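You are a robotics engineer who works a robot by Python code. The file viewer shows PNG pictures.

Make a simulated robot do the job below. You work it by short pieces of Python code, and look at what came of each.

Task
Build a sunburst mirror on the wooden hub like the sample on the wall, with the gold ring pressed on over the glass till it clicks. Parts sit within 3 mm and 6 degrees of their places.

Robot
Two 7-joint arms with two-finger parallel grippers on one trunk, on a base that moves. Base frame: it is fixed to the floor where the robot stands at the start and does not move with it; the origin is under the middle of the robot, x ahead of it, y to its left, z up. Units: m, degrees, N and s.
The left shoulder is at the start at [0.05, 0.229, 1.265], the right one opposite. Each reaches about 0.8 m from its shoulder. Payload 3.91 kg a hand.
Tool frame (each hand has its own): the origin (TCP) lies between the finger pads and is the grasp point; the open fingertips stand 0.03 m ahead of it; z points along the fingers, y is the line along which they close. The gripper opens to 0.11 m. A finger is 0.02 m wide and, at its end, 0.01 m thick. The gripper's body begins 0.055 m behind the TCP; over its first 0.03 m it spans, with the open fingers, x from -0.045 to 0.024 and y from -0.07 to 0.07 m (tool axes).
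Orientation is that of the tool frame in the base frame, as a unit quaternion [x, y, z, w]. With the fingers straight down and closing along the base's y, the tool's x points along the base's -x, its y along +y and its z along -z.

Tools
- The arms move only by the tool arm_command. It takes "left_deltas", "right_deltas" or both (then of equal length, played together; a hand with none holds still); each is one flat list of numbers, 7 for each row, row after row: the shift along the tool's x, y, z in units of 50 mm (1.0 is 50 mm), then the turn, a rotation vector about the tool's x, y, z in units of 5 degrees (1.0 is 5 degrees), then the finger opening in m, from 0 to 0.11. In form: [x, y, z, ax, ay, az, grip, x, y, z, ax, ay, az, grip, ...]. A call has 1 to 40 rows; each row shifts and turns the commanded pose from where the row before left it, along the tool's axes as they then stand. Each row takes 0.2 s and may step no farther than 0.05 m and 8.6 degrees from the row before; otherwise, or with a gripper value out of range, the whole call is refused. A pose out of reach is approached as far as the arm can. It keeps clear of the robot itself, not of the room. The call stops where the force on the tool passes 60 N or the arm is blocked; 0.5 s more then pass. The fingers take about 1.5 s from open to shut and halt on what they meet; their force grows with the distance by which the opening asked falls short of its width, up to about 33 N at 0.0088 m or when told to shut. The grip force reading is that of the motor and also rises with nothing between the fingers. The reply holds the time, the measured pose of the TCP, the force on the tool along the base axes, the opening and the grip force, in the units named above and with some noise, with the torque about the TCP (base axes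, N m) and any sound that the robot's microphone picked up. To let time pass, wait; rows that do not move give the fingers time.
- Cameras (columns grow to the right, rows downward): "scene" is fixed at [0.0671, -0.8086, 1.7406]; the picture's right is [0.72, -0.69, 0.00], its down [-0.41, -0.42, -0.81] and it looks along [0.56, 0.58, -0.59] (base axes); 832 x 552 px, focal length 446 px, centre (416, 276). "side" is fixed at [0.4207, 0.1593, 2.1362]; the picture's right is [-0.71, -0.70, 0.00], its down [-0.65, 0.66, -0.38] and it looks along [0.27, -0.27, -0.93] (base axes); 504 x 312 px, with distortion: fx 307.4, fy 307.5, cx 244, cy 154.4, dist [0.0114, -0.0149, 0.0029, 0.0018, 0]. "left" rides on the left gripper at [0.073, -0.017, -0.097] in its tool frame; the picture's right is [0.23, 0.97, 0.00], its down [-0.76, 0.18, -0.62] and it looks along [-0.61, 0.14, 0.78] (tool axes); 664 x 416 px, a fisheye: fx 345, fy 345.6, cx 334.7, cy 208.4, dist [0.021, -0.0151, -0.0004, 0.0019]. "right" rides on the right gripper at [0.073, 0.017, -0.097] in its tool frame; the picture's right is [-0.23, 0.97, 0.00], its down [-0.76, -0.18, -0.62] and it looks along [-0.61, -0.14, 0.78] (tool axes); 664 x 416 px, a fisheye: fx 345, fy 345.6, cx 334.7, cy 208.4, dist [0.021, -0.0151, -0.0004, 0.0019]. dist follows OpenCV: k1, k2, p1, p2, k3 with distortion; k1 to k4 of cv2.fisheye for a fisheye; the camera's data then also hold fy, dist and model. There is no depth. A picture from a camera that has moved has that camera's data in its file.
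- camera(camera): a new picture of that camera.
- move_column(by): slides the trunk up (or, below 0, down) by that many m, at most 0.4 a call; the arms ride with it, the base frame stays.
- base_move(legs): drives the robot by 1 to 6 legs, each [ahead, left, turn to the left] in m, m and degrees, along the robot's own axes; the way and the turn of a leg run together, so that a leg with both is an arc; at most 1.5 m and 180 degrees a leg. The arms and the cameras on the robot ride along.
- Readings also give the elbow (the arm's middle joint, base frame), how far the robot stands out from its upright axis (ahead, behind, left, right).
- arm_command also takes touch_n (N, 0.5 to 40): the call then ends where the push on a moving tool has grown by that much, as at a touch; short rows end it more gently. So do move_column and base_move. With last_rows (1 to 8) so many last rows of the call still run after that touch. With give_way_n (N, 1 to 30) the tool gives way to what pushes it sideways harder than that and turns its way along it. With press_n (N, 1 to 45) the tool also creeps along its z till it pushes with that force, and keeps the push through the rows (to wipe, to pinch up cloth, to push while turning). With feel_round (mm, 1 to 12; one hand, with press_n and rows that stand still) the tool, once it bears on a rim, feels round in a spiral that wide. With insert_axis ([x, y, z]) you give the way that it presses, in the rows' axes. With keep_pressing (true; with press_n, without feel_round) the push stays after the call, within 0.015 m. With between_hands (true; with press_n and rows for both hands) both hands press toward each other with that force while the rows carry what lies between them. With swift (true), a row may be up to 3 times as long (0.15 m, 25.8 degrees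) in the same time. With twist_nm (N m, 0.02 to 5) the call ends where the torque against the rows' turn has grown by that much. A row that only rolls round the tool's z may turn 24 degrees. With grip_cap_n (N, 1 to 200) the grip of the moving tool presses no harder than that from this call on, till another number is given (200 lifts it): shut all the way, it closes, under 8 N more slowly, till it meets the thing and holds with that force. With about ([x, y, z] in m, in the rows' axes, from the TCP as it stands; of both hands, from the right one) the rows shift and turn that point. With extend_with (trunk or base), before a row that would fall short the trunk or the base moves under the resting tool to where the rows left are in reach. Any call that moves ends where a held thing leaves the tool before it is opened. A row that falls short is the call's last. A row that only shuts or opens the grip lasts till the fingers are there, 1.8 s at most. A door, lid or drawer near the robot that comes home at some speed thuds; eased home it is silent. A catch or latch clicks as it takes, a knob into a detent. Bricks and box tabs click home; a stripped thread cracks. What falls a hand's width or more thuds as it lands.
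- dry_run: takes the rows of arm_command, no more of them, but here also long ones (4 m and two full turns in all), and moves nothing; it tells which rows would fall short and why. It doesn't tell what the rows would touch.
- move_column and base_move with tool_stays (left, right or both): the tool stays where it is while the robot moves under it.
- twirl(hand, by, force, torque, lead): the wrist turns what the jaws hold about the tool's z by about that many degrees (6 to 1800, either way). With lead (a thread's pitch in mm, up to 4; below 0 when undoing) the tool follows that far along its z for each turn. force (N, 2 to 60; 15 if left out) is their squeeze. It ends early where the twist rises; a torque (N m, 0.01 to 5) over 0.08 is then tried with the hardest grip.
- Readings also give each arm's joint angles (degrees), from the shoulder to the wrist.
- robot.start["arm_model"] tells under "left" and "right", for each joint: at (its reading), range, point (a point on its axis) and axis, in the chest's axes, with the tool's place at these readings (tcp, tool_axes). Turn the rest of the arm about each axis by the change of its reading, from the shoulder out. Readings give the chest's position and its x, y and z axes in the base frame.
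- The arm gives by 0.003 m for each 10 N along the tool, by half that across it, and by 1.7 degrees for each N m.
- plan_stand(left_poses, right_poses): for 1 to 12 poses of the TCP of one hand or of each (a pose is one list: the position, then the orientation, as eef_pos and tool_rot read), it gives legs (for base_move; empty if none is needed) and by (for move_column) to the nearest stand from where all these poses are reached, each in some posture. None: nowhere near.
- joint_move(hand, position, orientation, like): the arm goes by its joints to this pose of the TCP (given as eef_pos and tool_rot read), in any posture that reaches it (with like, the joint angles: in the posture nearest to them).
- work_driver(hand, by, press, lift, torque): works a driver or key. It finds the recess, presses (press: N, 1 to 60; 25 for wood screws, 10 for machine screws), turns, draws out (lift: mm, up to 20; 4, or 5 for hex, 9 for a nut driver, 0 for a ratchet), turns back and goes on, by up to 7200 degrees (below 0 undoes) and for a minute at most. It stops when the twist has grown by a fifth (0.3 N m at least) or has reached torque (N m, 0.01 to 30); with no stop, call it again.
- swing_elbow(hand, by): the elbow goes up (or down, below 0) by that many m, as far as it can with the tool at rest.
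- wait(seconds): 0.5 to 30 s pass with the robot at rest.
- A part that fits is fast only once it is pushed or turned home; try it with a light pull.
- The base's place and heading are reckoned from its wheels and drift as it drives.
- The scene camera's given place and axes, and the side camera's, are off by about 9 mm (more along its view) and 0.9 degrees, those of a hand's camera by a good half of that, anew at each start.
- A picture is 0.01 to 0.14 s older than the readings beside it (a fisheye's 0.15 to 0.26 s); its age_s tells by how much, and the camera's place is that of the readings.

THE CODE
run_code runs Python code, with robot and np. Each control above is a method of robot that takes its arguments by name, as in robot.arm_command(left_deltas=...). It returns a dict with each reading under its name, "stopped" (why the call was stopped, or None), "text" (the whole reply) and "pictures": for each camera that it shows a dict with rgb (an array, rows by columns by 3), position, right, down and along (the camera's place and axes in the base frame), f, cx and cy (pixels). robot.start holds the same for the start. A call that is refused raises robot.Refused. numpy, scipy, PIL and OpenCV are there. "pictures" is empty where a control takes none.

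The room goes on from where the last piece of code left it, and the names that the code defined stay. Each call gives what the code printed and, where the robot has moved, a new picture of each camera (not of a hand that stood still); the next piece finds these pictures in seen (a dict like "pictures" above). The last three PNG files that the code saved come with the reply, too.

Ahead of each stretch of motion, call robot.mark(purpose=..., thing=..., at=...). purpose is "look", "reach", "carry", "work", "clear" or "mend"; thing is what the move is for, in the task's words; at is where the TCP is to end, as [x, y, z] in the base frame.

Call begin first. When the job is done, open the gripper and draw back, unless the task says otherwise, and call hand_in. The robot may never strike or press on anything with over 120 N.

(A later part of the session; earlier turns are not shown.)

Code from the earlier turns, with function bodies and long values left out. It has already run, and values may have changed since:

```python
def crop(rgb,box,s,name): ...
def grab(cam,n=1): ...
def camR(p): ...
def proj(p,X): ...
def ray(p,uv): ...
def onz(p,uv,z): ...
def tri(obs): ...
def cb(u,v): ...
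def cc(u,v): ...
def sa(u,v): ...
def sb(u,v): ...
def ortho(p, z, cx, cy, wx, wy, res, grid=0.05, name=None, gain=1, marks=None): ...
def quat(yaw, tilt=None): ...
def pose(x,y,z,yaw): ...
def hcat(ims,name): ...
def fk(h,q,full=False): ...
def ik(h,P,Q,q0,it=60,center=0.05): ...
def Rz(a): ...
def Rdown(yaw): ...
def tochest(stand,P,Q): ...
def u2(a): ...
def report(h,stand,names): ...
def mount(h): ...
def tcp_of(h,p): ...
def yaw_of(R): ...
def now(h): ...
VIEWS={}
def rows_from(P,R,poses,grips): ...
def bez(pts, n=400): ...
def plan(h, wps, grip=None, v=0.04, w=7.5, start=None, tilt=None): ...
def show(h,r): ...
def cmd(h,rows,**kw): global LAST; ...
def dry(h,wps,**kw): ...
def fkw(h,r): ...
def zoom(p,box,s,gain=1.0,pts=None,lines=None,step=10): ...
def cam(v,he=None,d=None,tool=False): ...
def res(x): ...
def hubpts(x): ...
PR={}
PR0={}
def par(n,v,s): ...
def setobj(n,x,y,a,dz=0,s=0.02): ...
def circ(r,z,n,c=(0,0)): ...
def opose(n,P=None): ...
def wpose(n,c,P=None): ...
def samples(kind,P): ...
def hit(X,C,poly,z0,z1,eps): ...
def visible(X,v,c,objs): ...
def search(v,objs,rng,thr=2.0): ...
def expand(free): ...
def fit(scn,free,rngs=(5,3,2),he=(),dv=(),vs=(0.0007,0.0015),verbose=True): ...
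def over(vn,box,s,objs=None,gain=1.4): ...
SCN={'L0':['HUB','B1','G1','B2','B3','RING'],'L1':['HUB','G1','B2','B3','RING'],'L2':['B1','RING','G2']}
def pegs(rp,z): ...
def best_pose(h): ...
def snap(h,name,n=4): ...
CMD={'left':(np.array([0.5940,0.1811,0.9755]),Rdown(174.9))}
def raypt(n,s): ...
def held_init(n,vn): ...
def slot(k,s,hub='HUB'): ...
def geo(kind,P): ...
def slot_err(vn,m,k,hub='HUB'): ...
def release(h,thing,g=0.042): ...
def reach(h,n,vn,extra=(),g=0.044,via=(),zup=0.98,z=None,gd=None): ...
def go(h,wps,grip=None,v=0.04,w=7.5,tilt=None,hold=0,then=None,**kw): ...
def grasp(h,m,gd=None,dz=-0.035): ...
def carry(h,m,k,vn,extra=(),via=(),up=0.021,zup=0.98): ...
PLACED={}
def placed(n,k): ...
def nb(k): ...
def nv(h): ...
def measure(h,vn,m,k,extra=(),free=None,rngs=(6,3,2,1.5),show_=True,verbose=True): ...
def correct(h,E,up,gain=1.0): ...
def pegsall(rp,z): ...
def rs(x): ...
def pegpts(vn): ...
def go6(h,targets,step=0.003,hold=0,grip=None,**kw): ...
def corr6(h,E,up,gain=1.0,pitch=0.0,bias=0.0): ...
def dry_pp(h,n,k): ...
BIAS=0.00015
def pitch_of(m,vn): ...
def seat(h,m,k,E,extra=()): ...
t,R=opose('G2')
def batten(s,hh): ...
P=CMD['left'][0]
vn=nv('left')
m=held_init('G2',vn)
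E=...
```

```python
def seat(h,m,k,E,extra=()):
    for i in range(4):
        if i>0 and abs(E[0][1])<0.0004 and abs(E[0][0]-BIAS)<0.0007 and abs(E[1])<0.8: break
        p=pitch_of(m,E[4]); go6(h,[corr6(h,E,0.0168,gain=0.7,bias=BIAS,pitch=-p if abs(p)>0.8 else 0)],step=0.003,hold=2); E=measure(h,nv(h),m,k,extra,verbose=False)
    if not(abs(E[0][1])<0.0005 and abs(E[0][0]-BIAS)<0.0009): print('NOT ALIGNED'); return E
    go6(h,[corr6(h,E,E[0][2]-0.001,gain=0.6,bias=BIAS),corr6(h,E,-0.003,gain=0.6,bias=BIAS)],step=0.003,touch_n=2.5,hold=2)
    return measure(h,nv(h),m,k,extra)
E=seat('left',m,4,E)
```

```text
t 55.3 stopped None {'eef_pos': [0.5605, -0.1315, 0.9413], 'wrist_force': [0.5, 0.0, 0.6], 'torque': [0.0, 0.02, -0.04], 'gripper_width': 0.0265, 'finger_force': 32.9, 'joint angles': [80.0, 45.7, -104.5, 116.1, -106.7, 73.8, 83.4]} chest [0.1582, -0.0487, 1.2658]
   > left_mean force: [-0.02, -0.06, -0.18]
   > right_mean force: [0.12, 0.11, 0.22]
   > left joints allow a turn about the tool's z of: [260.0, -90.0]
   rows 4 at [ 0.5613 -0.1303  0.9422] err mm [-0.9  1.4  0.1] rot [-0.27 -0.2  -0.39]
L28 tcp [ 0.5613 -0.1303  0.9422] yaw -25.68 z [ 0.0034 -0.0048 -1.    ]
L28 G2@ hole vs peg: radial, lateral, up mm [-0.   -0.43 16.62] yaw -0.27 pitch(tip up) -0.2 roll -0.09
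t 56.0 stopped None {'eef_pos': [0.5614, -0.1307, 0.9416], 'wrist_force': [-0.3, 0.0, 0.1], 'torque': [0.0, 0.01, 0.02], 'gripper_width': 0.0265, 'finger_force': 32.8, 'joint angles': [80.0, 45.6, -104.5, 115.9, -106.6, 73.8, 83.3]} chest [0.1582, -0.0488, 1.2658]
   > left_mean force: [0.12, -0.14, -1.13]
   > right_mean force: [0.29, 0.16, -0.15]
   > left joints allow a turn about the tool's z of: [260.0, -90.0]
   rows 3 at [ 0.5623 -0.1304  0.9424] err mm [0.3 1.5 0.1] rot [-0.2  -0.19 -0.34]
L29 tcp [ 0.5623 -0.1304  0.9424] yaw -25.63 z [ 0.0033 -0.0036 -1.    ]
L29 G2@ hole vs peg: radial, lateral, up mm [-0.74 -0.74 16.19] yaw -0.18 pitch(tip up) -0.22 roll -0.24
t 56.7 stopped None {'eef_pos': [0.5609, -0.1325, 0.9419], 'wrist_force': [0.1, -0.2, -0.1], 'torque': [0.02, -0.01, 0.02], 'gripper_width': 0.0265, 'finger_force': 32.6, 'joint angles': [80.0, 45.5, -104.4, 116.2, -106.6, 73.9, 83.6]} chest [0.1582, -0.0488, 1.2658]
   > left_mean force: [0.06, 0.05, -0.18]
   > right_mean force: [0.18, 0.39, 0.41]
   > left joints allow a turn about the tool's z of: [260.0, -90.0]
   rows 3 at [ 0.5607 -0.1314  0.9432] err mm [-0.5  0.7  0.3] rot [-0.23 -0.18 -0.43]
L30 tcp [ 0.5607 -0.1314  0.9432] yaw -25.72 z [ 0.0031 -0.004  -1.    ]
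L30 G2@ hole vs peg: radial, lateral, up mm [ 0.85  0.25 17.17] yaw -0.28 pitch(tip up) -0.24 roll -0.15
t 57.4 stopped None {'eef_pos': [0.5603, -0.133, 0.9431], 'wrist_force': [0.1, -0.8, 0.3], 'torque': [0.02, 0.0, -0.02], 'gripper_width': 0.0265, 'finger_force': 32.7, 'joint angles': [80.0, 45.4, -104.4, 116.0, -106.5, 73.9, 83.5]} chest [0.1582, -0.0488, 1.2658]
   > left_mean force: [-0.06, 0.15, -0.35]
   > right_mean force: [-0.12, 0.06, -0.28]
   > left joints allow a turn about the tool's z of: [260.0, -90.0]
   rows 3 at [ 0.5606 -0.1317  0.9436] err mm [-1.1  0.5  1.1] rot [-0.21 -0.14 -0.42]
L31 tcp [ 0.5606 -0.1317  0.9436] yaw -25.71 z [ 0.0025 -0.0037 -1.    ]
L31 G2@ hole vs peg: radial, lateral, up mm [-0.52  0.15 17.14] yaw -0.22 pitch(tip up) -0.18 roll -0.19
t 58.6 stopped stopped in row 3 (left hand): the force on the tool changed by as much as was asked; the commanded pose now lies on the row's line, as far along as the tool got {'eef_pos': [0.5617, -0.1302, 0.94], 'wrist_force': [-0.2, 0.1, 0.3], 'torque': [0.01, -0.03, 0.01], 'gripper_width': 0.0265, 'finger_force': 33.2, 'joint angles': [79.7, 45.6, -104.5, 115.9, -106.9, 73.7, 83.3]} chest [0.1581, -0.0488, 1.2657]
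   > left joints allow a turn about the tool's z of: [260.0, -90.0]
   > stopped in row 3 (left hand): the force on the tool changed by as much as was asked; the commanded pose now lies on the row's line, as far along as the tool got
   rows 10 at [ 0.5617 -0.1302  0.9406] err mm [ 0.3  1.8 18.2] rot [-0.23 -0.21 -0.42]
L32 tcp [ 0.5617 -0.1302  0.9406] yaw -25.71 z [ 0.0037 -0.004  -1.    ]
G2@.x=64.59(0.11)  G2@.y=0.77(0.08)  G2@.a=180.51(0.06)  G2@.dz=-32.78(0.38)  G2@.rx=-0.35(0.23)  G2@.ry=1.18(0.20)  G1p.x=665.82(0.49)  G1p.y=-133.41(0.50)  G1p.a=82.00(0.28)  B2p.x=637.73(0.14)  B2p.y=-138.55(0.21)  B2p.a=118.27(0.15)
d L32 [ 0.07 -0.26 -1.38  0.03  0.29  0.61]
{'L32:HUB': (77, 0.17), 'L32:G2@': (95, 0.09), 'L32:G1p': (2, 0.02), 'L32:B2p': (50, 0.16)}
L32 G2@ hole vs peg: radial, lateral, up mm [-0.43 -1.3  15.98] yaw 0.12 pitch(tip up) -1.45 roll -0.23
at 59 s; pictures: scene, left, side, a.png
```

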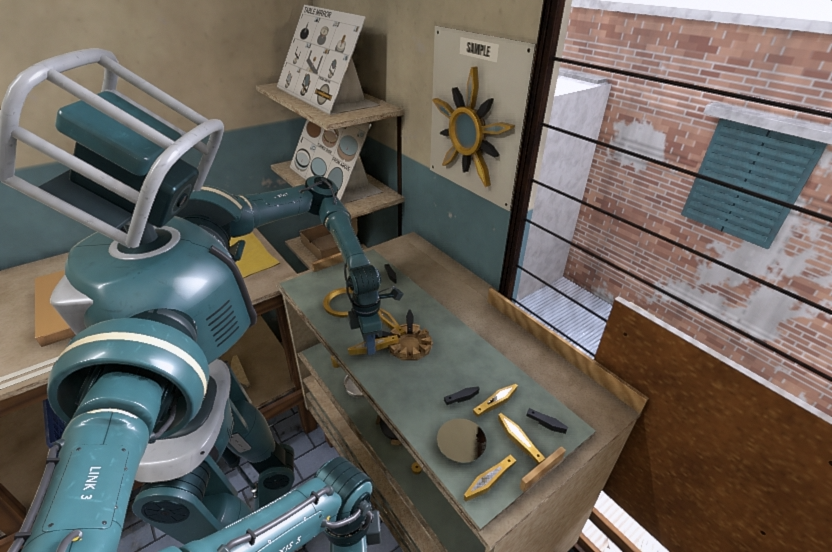

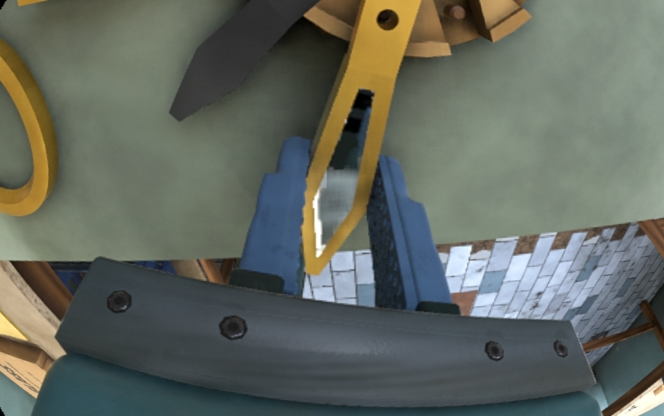

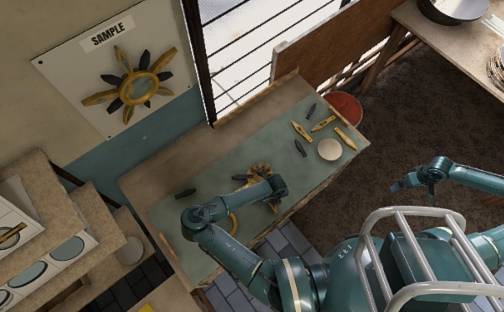

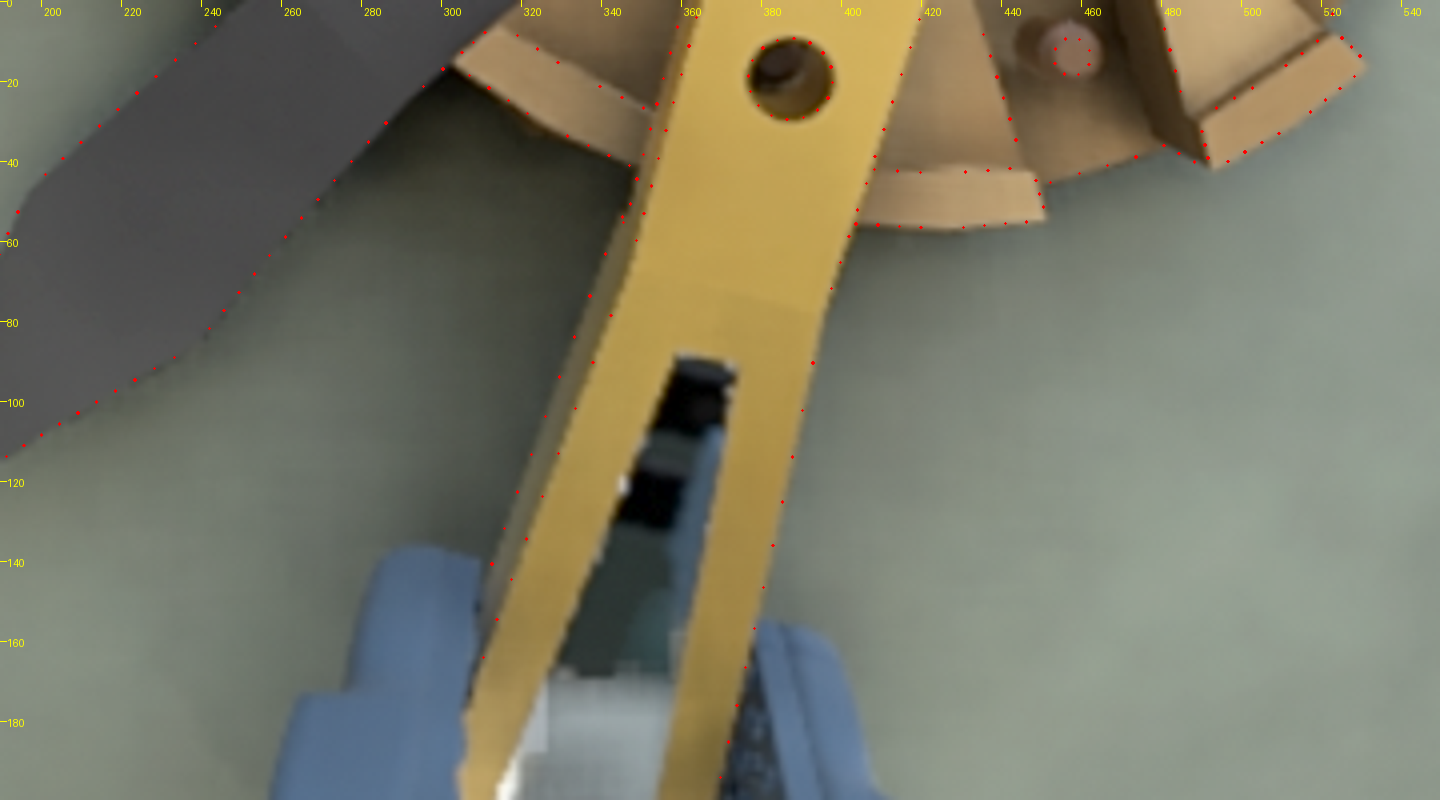

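```python
def seat(h,m,k,E,extra=(),ups=(0.0200,0.0172)):
    for i,up in enumerate(ups):
        if i>0 and abs(E[0][1])<0.0007 and abs(E[0][0]-BIAS)<0.001 and abs(E[1])<0.8: break
        p=pitch_of(m,E[4]); kw=dict(gain=0.9,bias=BIAS,pitch=-p if abs(p)>0.8 else 0)
        go6(h,[corr6(h,E,max(E[0][2]-0.0007,up+0.002),**kw),corr6(h,E,up,**kw)],step=0.003,hold=2); E=measure(h,nv(h),m,k,extra,verbose=False)
    if not(abs(E[0][1])<0.0007 and abs(E[0][0]-BIAS)<0.001): print('NOT ALIGNED'); return E
    E=(E[0],0,*E[2:])
    go6(h,[corr6(h,E,E[0][2]-0.001,gain=0.8,bias=BIAS),corr6(h,E,-0.003,gain=0.8,bias=BIAS)],step=0.003,touch_n=2.2,hold=2)
    return measure(h,nv(h),m,k,extra)
robot.mark(purpose='mend',thing='gold ray',at=[*slot(4,0.064)[0],0.925])
E=seat('left',m,4,E,ups=(0.018,))
```

```text
t 59.6 stopped None {'eef_pos': [0.5621, -0.1328, 0.9446], 'wrist_force': [-1.0, 0.2, -0.6], 'torque': [-0.02, -0.03, -0.02], 'gripper_width': 0.0265, 'finger_force': 32.8, 'joint angles': [80.1, 45.5, -103.7, 115.1, -104.4, 74.4, 81.9]} chest [0.1582, -0.0488, 1.2658]
   > left_mean force: [-0.14, -0.74, -0.05]
   > right_mean force: [0.04, 0.37, -0.36]
   > left joints allow a turn about the tool's z of: [250.0, -90.0]
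   rows 5 at [ 0.5624 -0.1319  0.9459] err mm [1.3 1.2 1.7] rot [-0.34 -0.18 -0.42]
L33 tcp [ 0.5624 -0.1319  0.9459] yaw -25.71 z [-0.0198  0.005  -0.9998]
L33 G2@ hole vs peg: radial, lateral, up mm [-0.82 -0.42 19.78] yaw 0.08 pitch(tip up) -0.02 roll -0.04
t 61.2 stopped stopped in row 5 (left hand): the force on the tool changed by as much as was asked; the commanded pose now lies on the row's line, as far along as the tool got {'eef_pos': [0.5606, -0.1338, 0.9376], 'wrist_force': [-0.4, 0.6, 0.0], 'torque': [-0.02, 0.0, 0.0], 'gripper_width': 0.0264, 'finger_force': 32.8, 'joint angles': [79.0, 44.8, -104.0, 114.5, -105.4, 73.8, 82.4]} chest [0.1581, -0.0488, 1.2658]
   > left joints allow a turn about the tool's z of: [250.0, -90.0]
   > stopped in row 5 (left hand): the force on the tool changed by as much as was asked; the commanded pose now lies on the row's line, as far along as the tool got
   rows 11 at [ 0.5601 -0.1329  0.9376] err mm [-0.1  0.1 16.1] rot [-0.29 -0.11 -0.35]
L34 tcp [ 0.5601 -0.1329  0.9376] yaw -25.65 z [-0.0209  0.006  -0.9998]
G2@.x=64.68(0.11)  G2@.y=1.08(0.09)  G2@.a=180.84(0.06)  G2@.dz=-31.93(0.38)  G2@.rx=-0.30(0.24)  G2@.ry=1.94(0.20)  G1p.x=665.79(0.49)  G1p.y=-133.65(0.42)  G1p.a=82.00(0.28)  B2p.x=637.63(0.15)  B2p.y=-138.65(0.22)  B2p.a=118.15(0.15)
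d L34 [-0.17  0.59 -1.88 -0.17  0.15 -2.91]
{'L34:HUB': (82, 0.4), 'L34:G2@': (94, 0.1), 'L34:G1p': (3, 0.05), 'L34:B2p': (50, 0.2)}
L34 G2@ hole vs peg: radial, lateral, up mm [ 1.14  1.11 11.59] yaw 0.32 pitch(tip up) -0.7 roll -0.09
at 61 s; pictures: scene, left, side, a.png
```

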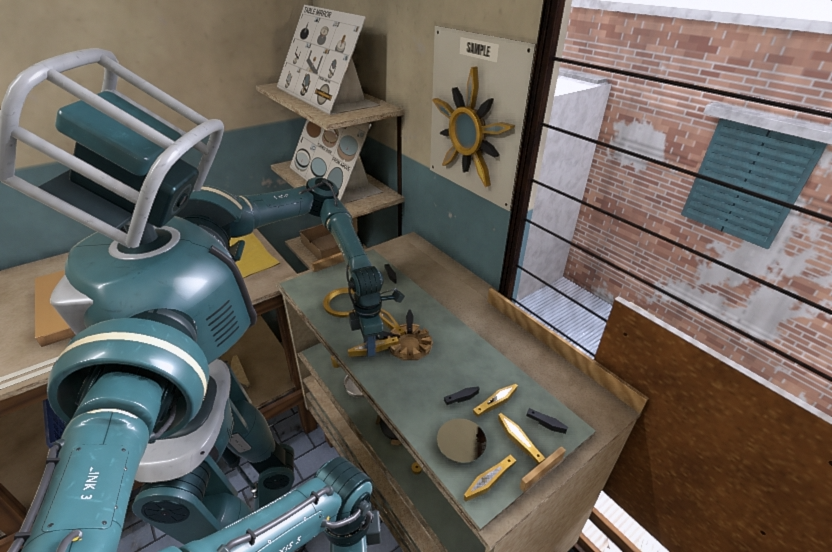

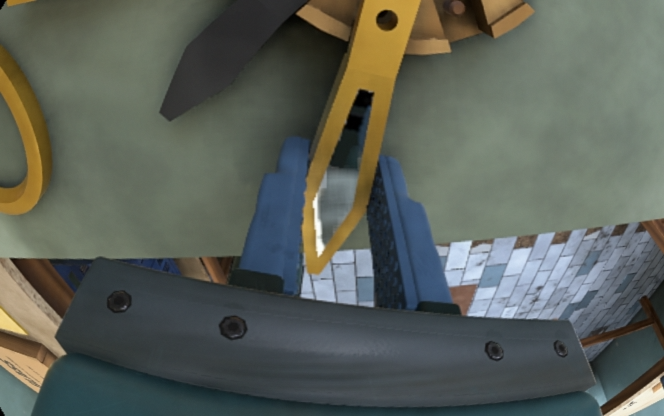

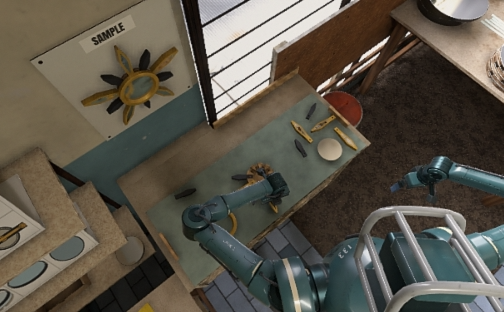

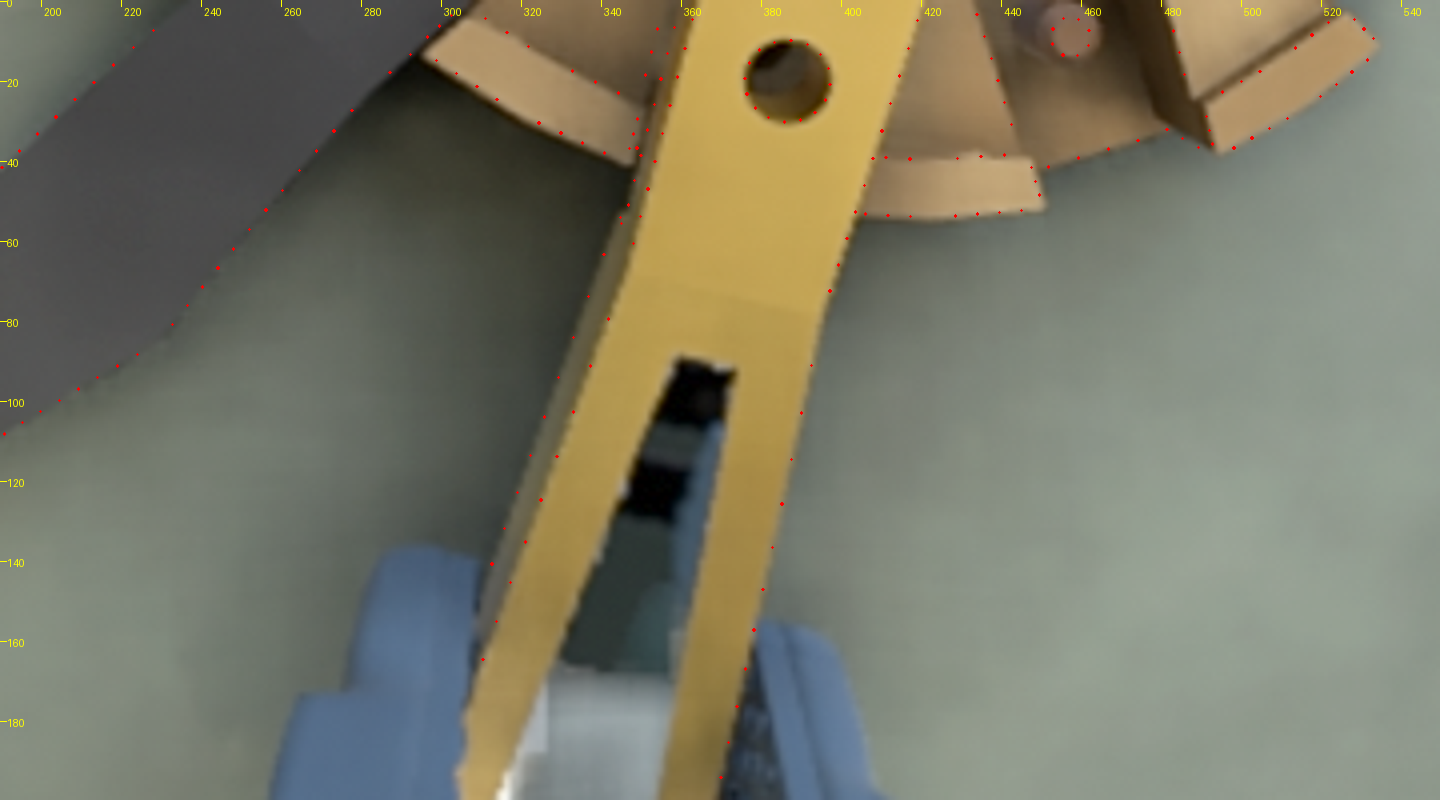

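```python
vn=E[4]
fit({vn:SCN[vn]},[m+'.*',*nb(4)],rngs=(4,3,2,1.5),dv=[vn],vs=(0.002,0.004)); E=(*slot_err(vn,m,4),vn)
E=(E[0],0,*E[2:])
go6('left',[corr6('left',E,0.0112,gain=0.65,bias=BIAS)],hold=2)
E=measure('left',nv('left'),m,4)
```

```text
G2@.x=64.69(0.11)  G2@.y=1.08(0.09)  G2@.a=180.85(0.06)  G2@.dz=-31.95(0.38)  G2@.rx=-0.31(0.24)  G2@.ry=1.95(0.20)  G1p.x=665.86(0.49)  G1p.y=-133.62(0.42)  G1p.a=81.31(0.30)  B2p.x=638.04(0.16)  B2p.y=-138.36(0.22)  B2p.a=117.71(0.17)
d L34 [  0.4    1.27  -1.38  -1.7    0.71 -10.58]
{'L34:HUB': (83, 0.17), 'L34:G2@': (93, 0.11), 'L34:G1p': (3, 0.08), 'L34:B2p': (52, 0.19)}
L34 G2@ hole vs peg: radial, lateral, up mm [ 0.91  0.78 12.08] yaw -0.11 pitch(tip up) -0.72 roll -0.01
t 61.9 stopped None {'eef_pos': [0.561, -0.1321, 0.9367], 'wrist_force': [0.7, -0.1, 0.0], 'torque': [0.01, 0.01, 0.01], 'gripper_width': 0.0264, 'finger_force': 33.0, 'joint angles': [78.9, 45.0, -104.1, 114.4, -105.6, 73.6, 82.2]} chest [0.1582, -0.0488, 1.2658]
   > left_mean force: [0.01, -0.48, -0.21]
   > right_mean force: [-0.25, 0.0, -0.28]
   > left joints allow a turn about the tool's z of: [250.0, -90.0]
   rows 3 at [ 0.5613 -0.1318  0.9365] err mm [ 0.5  1.  -0.1] rot [-0.32 -0.2  -0.36]
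L35 tcp [ 0.5613 -0.1318  0.9365] yaw -25.66 z [-0.0192  0.0054 -0.9998]
G2@.x=64.67(0.11)  G2@.y=1.09(0.09)  G2@.a=180.82(0.06)  G2@.dz=-31.91(0.39)  G2@.rx=-0.32(0.24)  G2@.ry=1.89(0.21)  G1p.x=665.77(0.49)  G1p.y=-133.62(0.41)  G1p.a=82.09(0.28)  B2p.x=637.55(0.14)  B2p.y=-138.63(0.22)  B2p.a=118.10(0.15)
d L35 [-0.81  0.13 -1.76 -0.16  0.11 -2.71]
{'L35:HUB': (82, 0.37), 'L35:G2@': (93, 0.09), 'L35:G1p': (4, 0.11), 'L35:B2p': (49, 0.17)}
L35 G2@ hole vs peg: radial, lateral, up mm [ 0.8   0.26 10.84] yaw 0.3 pitch(tip up) -0.76 roll -0.12
at 62 s; pictures: scene, side, a.png
```

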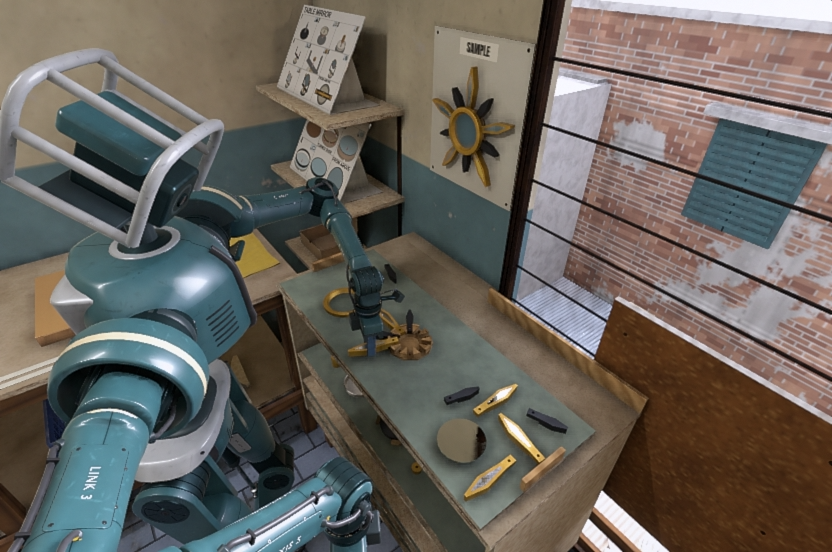

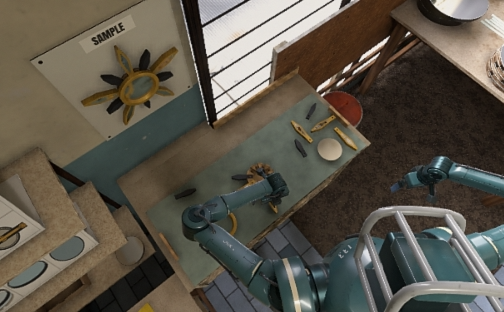

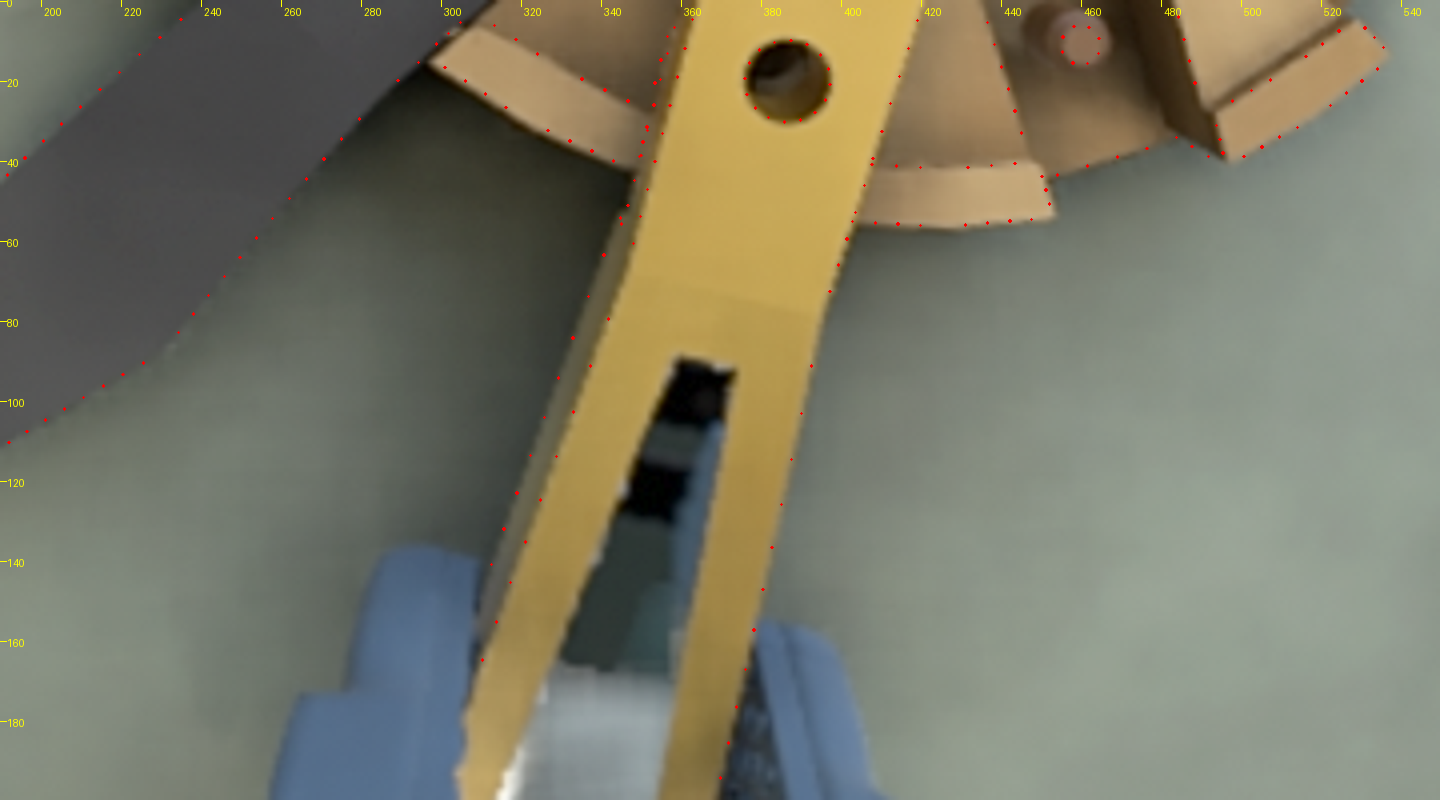

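```python
VS=(0.002,np.array([0.0015,0.0015,0.02]))
def measure(h,vn,m,k,extra=(),free=None,rngs=(6,3,2,1.5),show_=True,verbose=True):
    if vn not in VIEWS: snap(h,vn)
    SCN[vn]=['HUB',m,*nb(k),*extra]
    fit({vn:SCN[vn]},[m+'.*',*nb(k)] if free is None else free,rngs=rngs,dv=[vn],vs=VS,verbose=verbose)
    if show_: over(vn,(190,0,550,200) if h=='left' else (120,0,480,200),4).save('a.png')
    return (*slot_err(vn,m,k),vn)
E=measure('left',E[4],m,4,rngs=(3,2,1.5))
E=(E[0],0,*E[2:])
robot.mark(purpose='carry',thing='gold ray',at=[*slot(4,0.064)[0],0.925])
go6('left',[corr6('left',E,E[0][2]-0.001,gain=0.5,bias=BIAS),corr6('left',E,-0.003,gain=0.5,bias=BIAS)],step=0.0025,touch_n=2.5,hold=2)
E=measure('left',nv('left'),m,4)
```

```text
G2@.x=64.67(0.11)  G2@.y=1.09(0.09)  G2@.a=180.82(0.06)  G2@.dz=-31.90(0.39)  G2@.rx=-0.32(0.24)  G2@.ry=1.90(0.20)  G1p.x=665.91(0.48)  G1p.y=-133.44(0.37)  G1p.a=81.01(0.30)  B2p.x=638.08(0.14)  B2p.y=-138.27(0.21)  B2p.a=117.38(0.16)
d L35 [  0.01   1.04  -1.15  -0.22   0.31 -14.75]
{'L35:HUB': (84, 0.2), 'L35:G2@': (93, 0.09), 'L35:G1p': (5, 0.03), 'L35:B2p': (50, 0.11)}
L35 G2@ hole vs peg: radial, lateral, up mm [ 0.45 -0.14 11.44] yaw -0.39 pitch(tip up) -0.76 roll -0.12
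t 63.9 stopped stopped in row 8 (left hand): the force on the tool changed by as much as was asked; the commanded pose now lies on the row's line, as far along as the tool got {'eef_pos': [0.5605, -0.132, 0.9267], 'wrist_force': [-0.3, 0.6, 0.9], 'torque': [0.01, 0.02, 0.03], 'gripper_width': 0.0264, 'finger_force': 33.0, 'joint angles': [77.7, 44.5, -104.5, 113.4, -106.7, 72.7, 82.0]} chest [0.1581, -0.0488, 1.2657]
   > left joints allow a turn about the tool's z of: [260.0, -90.0]
   > stopped in row 8 (left hand): the force on the tool changed by as much as was asked; the commanded pose now lies on the row's line, as far along as the tool got
   rows 9 at [ 0.5606 -0.1319  0.9265] err mm [-0.4  1.   4.2] rot [-0.32 -0.16 -0.42]
L36 tcp [ 0.5606 -0.1319  0.9265] yaw -25.72 z [-0.0199  0.0055 -0.9998]
G2@.x=64.47(0.14)  G2@.y=0.95(0.11)  G2@.a=180.73(0.08)  G2@.dz=-32.92(0.50)  G2@.rx=-0.37(0.27)  G2@.ry=1.21(0.27)  G1p.x=665.73(0.48)  G1p.y=-133.38(0.50)  G1p.a=82.80(0.41)  B2p.x=638.15(0.12)  B2p.y=-138.23(0.19)  B2p.a=117.39(0.14)
d L36 [  1.29   0.98  -1.6   -0.34   0.38 -13.27]
{'L36:HUB': (103, 0.22), 'L36:G2@': (84, 0.16), 'L36:G1p': (5, 0.59), 'L36:B2p': (54, 0.12)}
L36 G2@ hole vs peg: radial, lateral, up mm [ 0.06 -0.12 -0.15] yaw -0.46 pitch(tip up) -0.03 roll -0.15
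at 64 s; pictures: scene, left, side, a.png
```

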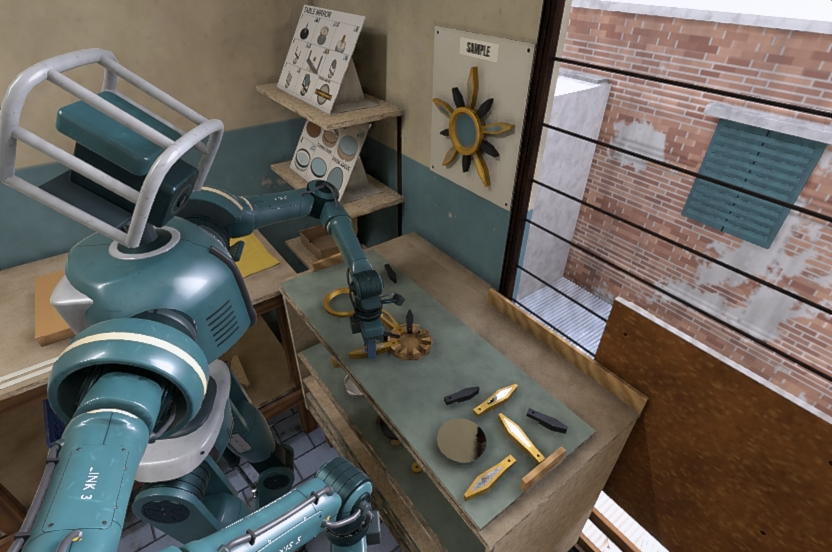

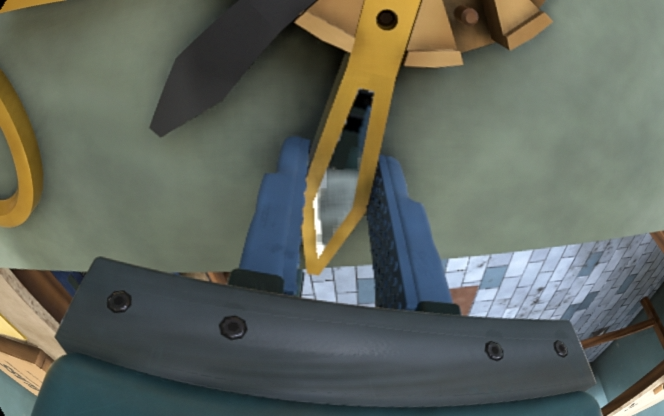

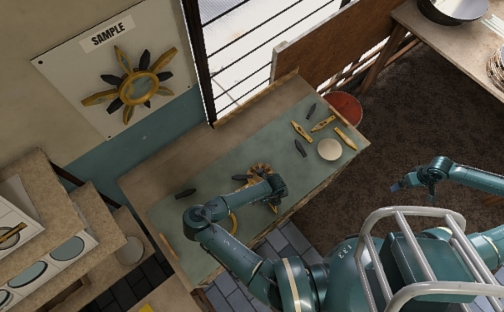

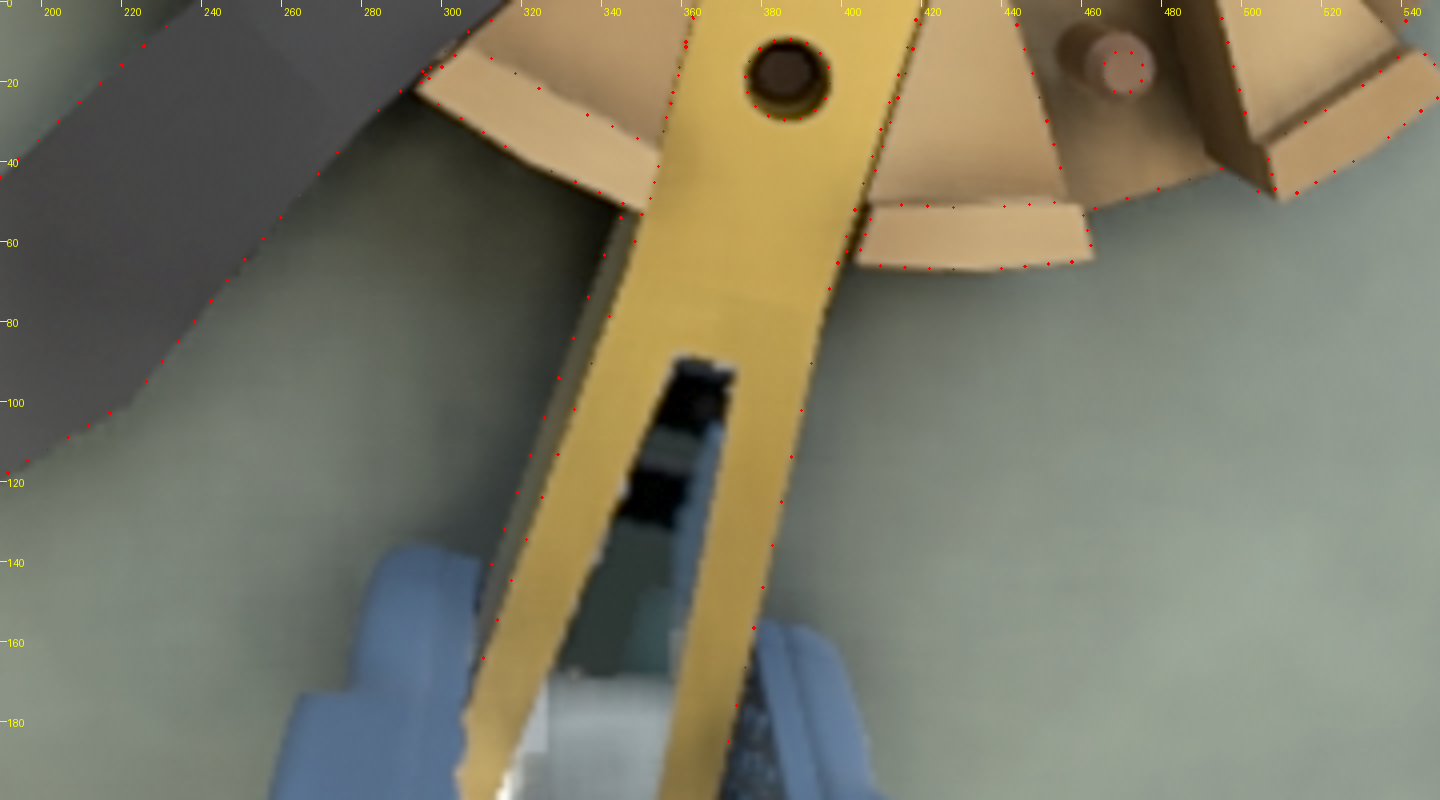

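```python
placed('G2',4)
def move_hub(dx,dy,da):
    c0=np.array([PR['HUB.x'],PR['HUB.y']]); R=Rz(da)[:2,:2]
    for n in ['HUB',*PLACED.values()]:
        for D in (PR,PR0):
            q=R@(np.array([D[n+'.x'],D[n+'.y']])-c0)+c0+[dx,dy]; D[n+'.x'],D[n+'.y']=q; D[n+'.a']+=np.radians(da)
move_hub(-0.0005,0.0002,0.78)
if dry_pp('left','B3',5):
    release('left','gold ray')
    m=reach('left','B3',nv('left'),[])
```

```text
15 every row is in reach
t 64.5 stopped None {'eef_pos': [0.5605, -0.132, 0.9267], 'wrist_force': [-0.8, 0.5, 0.0], 'torque': [0.02, -0.03, -0.03], 'gripper_width': 0.0418, 'finger_force': 0.1, 'joint angles': [77.7, 44.6, -104.5, 113.4, -106.7, 72.7, 82.0]} chest [0.1581, -0.0488, 1.2658]
   > left_mean force: [0.03, -0.34, 0.22]
   > right_mean force: [-0.2, -0.14, -0.04]
   > left joints allow a turn about the tool's z of: [260.0, -90.0]
t 68.4 stopped None {'eef_pos': [0.8289, 0.0792, 0.9247], 'wrist_force': [0.6, -0.4, 0.5], 'torque': [-0.01, 0.01, -0.01], 'gripper_width': 0.0445, 'finger_force': 0.1, 'joint angles': [76.1, 65.0, -98.8, 70.5, -88.3, 67.6, 108.4]} chest [0.1581, -0.0487, 1.2662]
   > left joints allow a turn about the tool's z of: [280.0, -60.0]
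   rows 18 at [0.8298 0.0798 0.9251] err mm [ 3.8 -0.2 -0.7] rot [-0.27 -0.12 -0.28]
L37 tcp [0.8298 0.0798 0.9251] yaw 67.52 z [ 0.0022 -0.0048 -1.    ]

d L37 [ 0.53 -0.72 -0.24 -1.23 -0.21  1.73]
{'L37:B3': (127, 0.2)}
in hand [ 43.38   4.71 -33.83] -179.82
at 68 s; pictures: scene, left, side, a.png
```

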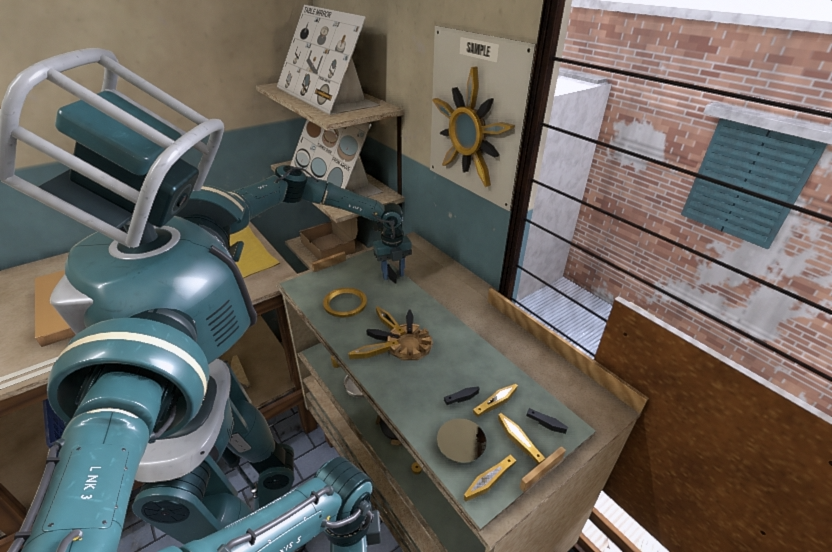

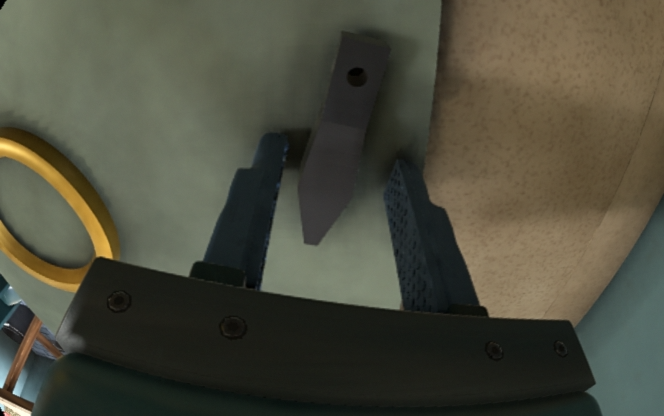

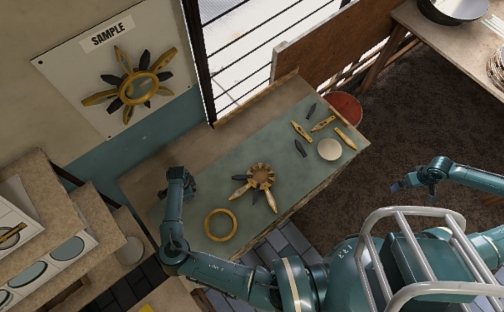

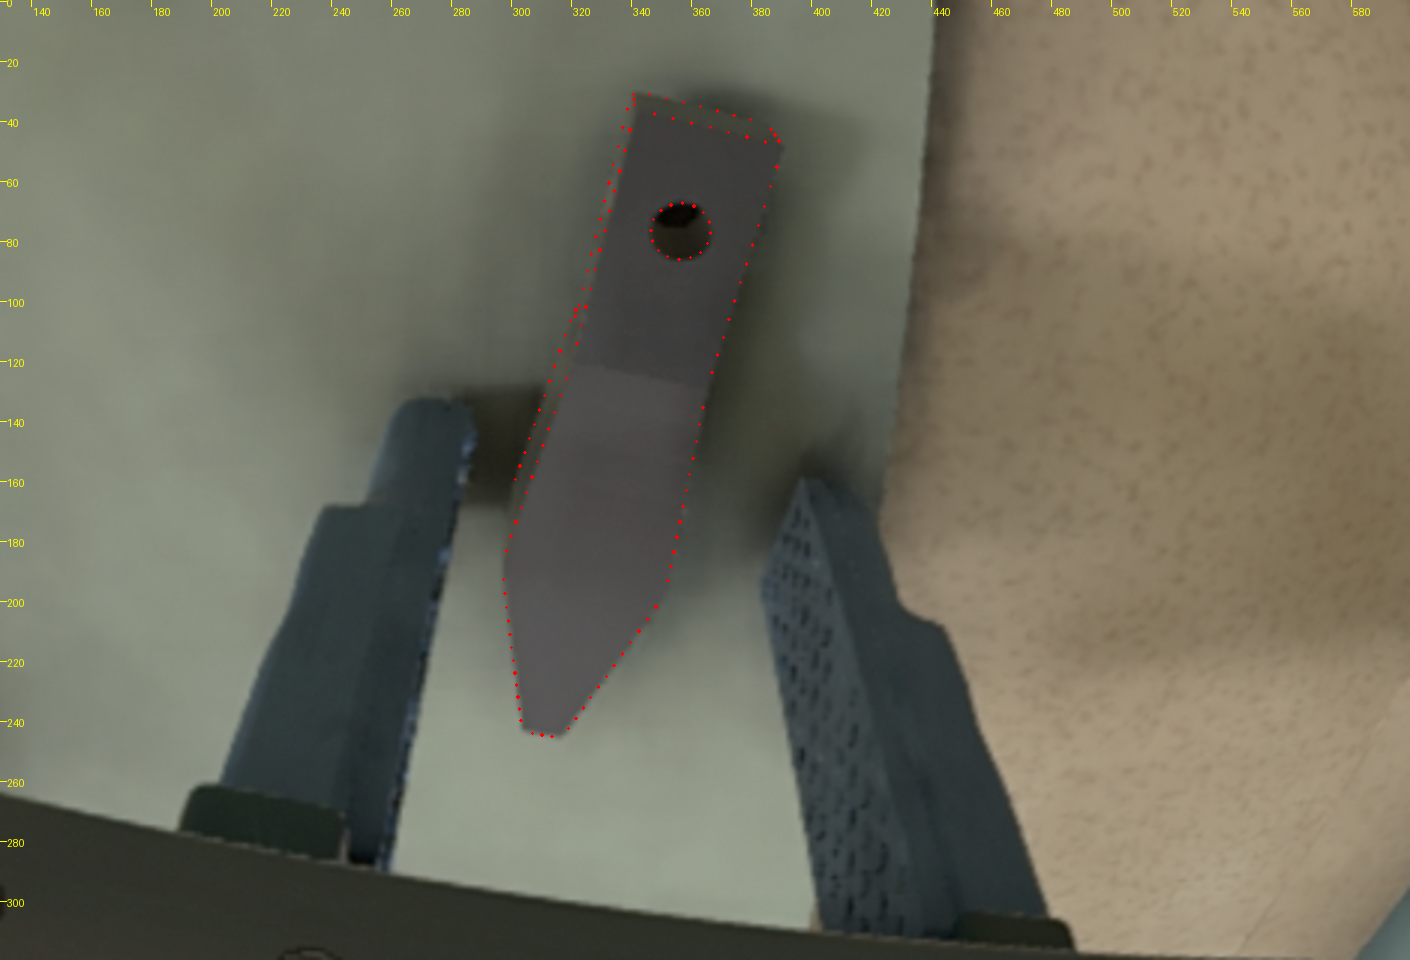

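```python
def seat(h,m,k,E,extra=(),ups=(0.0205,0.0170)):
    for i,up in enumerate(ups):
        if i>0 and abs(E[0][1])<0.0005 and abs(E[0][0]-BIAS)<0.0007 and abs(E[1])<0.7: break
        p=pitch_of(m,E[4]); kw=dict(gain=0.8 if i==0 else 0.7,bias=BIAS,pitch=-p if abs(p)>1.0 else 0)
        if i>0 and abs(E[1])<0.6: E=(E[0],0,*E[2:])
        go6(h,[corr6(h,E,max(E[0][2]-0.002,up+0.002),**kw),corr6(h,E,up,**kw)],step=0.003,hold=2); E=measure(h,nv(h),m,k,extra,verbose=False)
    if not(abs(E[0][1])<0.0009 and abs(E[0][0]-BIAS)<0.0013): print('NOT ALIGNED'); return E
    return down(h,m,k,E)
def down(h,m,k,E,gain=0.6):
    E=(E[0],0,*E[2:])
    go6(h,[corr6(h,E,E[0][2]-0.001,gain=gain,bias=BIAS),corr6(h,E,-0.003,gain=gain,bias=BIAS)],step=0.003,touch_n=2.2,hold=2)
    return measure(h,nv(h),m,k)
if grasp('left',m,dz=-0.034):
    E=carry('left',m,5,nv('left'),up=0.028)
    E=seat('left',m,5,E)
```

```text
t 69.2 stopped None {'eef_pos': [0.8241, 0.0803, 0.9242], 'wrist_force': [-1.0, -0.4, -0.4], 'torque': [-0.02, 0.0, -0.02], 'gripper_width': 0.0205, 'finger_force': 33.2, 'joint angles': [76.0, 65.8, -98.9, 72.2, -88.8, 67.3, 109.4]} chest [0.1581, -0.0488, 1.2662]
   > left joints allow a turn about the tool's z of: [280.0, -60.0]
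   rows 2 at [0.8244 0.0804 0.9243] err mm [ 2.8 -0.8 -1.6] rot [-0.27 -0.15 -0.5 ]
t 72.7 stopped None {'eef_pos': [0.5741, -0.1907, 0.9539], 'wrist_force': [0.2, -0.9, 0.5], 'torque': [0.01, 0.0, 0.0], 'gripper_width': 0.0205, 'finger_force': 32.9, 'joint angles': [80.4, 36.0, -100.4, 105.0, -101.9, 76.4, 117.7]} chest [0.1582, -0.0488, 1.263]
   > left_mean force: [0.42, -0.22, -0.11]
   > right_mean force: [-0.23, 0.12, -0.08]
   > left joints allow a turn about the tool's z of: [290.0, -50.0]
   rows 17 at [ 0.5739 -0.1906  0.9534] err mm [1.5 5.  0.6] rot [-0.31  0.12 -0.21]
L38 tcp [ 0.5739 -0.1906  0.9534] yaw 11.28 z [-0.0022 -0.0054 -1.    ]
B3@.x=45.18(0.13)  B3@.y=-0.50(0.09)  B3@.a=179.31(0.10)  B3@.dz=-32.01(0.34)  B3@.rx=-0.30(0.28)  B3@.ry=0.08(0.24)  B2p.x=637.33(0.33)  B2p.y=-138.25(0.24)  B2p.a=118.51(0.33)  G2p.x=618.72(0.08)  G2p.y=-158.96(0.08)  G2p.a=155.12(0.08)
d L38 [-0.7   0.27 -0.76 -0.48 -0.1  -0.28]
{'L38:HUB': (161, 0.17), 'L38:B3@': (110, 0.12), 'L38:B2p': (20, 0.14), 'L38:G2p': (94, 0.11)}
L38 B3@ hole vs peg: radial, lateral, up mm [-2.96 -4.11 29.69] yaw -0.92 pitch(tip up) 0.1 roll 0.02
t 74.2 stopped None {'eef_pos': [0.5715, -0.1993, 0.9426], 'wrist_force': [-0.1, -0.2, -0.6], 'torque': [0.01, -0.01, 0.0], 'gripper_width': 0.0205, 'finger_force': 33.4, 'joint angles': [79.3, 34.2, -100.6, 103.2, -102.8, 75.6, 118.5]} chest [0.1581, -0.0488, 1.263]
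   > left_mean force: [0.27, -0.19, -0.14]
   > right_mean force: [-0.01, -0.36, -0.26]
   > left joints allow a turn about the tool's z of: [290.0, -50.0]
   rows 7 at [ 0.5712 -0.1989  0.9433] err mm [ 0.5  0.9 -0.2] rot [-0.43  0.1  -0.46]
L39 tcp [ 0.5712 -0.1989  0.9433] yaw 11.77 z [-0.0017 -0.0075 -1.    ]
L39 B3@ hole vs peg: radial, lateral, up mm [ 1.36  2.32 20.21] yaw -0.38 pitch(tip up) 0.09 roll -0.01
t 75.1 stopped None {'eef_pos': [0.5724, -0.1977, 0.9402], 'wrist_force': [-0.4, 0.0, -1.2], 'torque': [0.01, 0.03, -0.01], 'gripper_width': 0.0205, 'finger_force': 32.7, 'joint angles': [79.0, 34.4, -100.8, 103.1, -103.1, 75.4, 118.3]} chest [0.1581, -0.0488, 1.263]
   > left_mean force: [0.17, -0.25, -0.36]
   > right_mean force: [-0.32, -0.29, 0.19]
   > left joints allow a turn about the tool's z of: [290.0, -50.0]
   rows 4 at [ 0.5722 -0.1969  0.9402] err mm [ 1.1  1.1 -0.2] rot [-0.37  0.05 -0.48]
L40 tcp [ 0.5722 -0.1969  0.9402] yaw 11.74 z [-0.0009 -0.0064 -1.    ]
L40 B3@ hole vs peg: radial, lateral, up mm [ 0.29  1.32 17.33] yaw -0.41 pitch(tip up) 0.01 roll -0.06
NOT ALIGNED
at 75 s; pictures: scene, left, side, a.png
```

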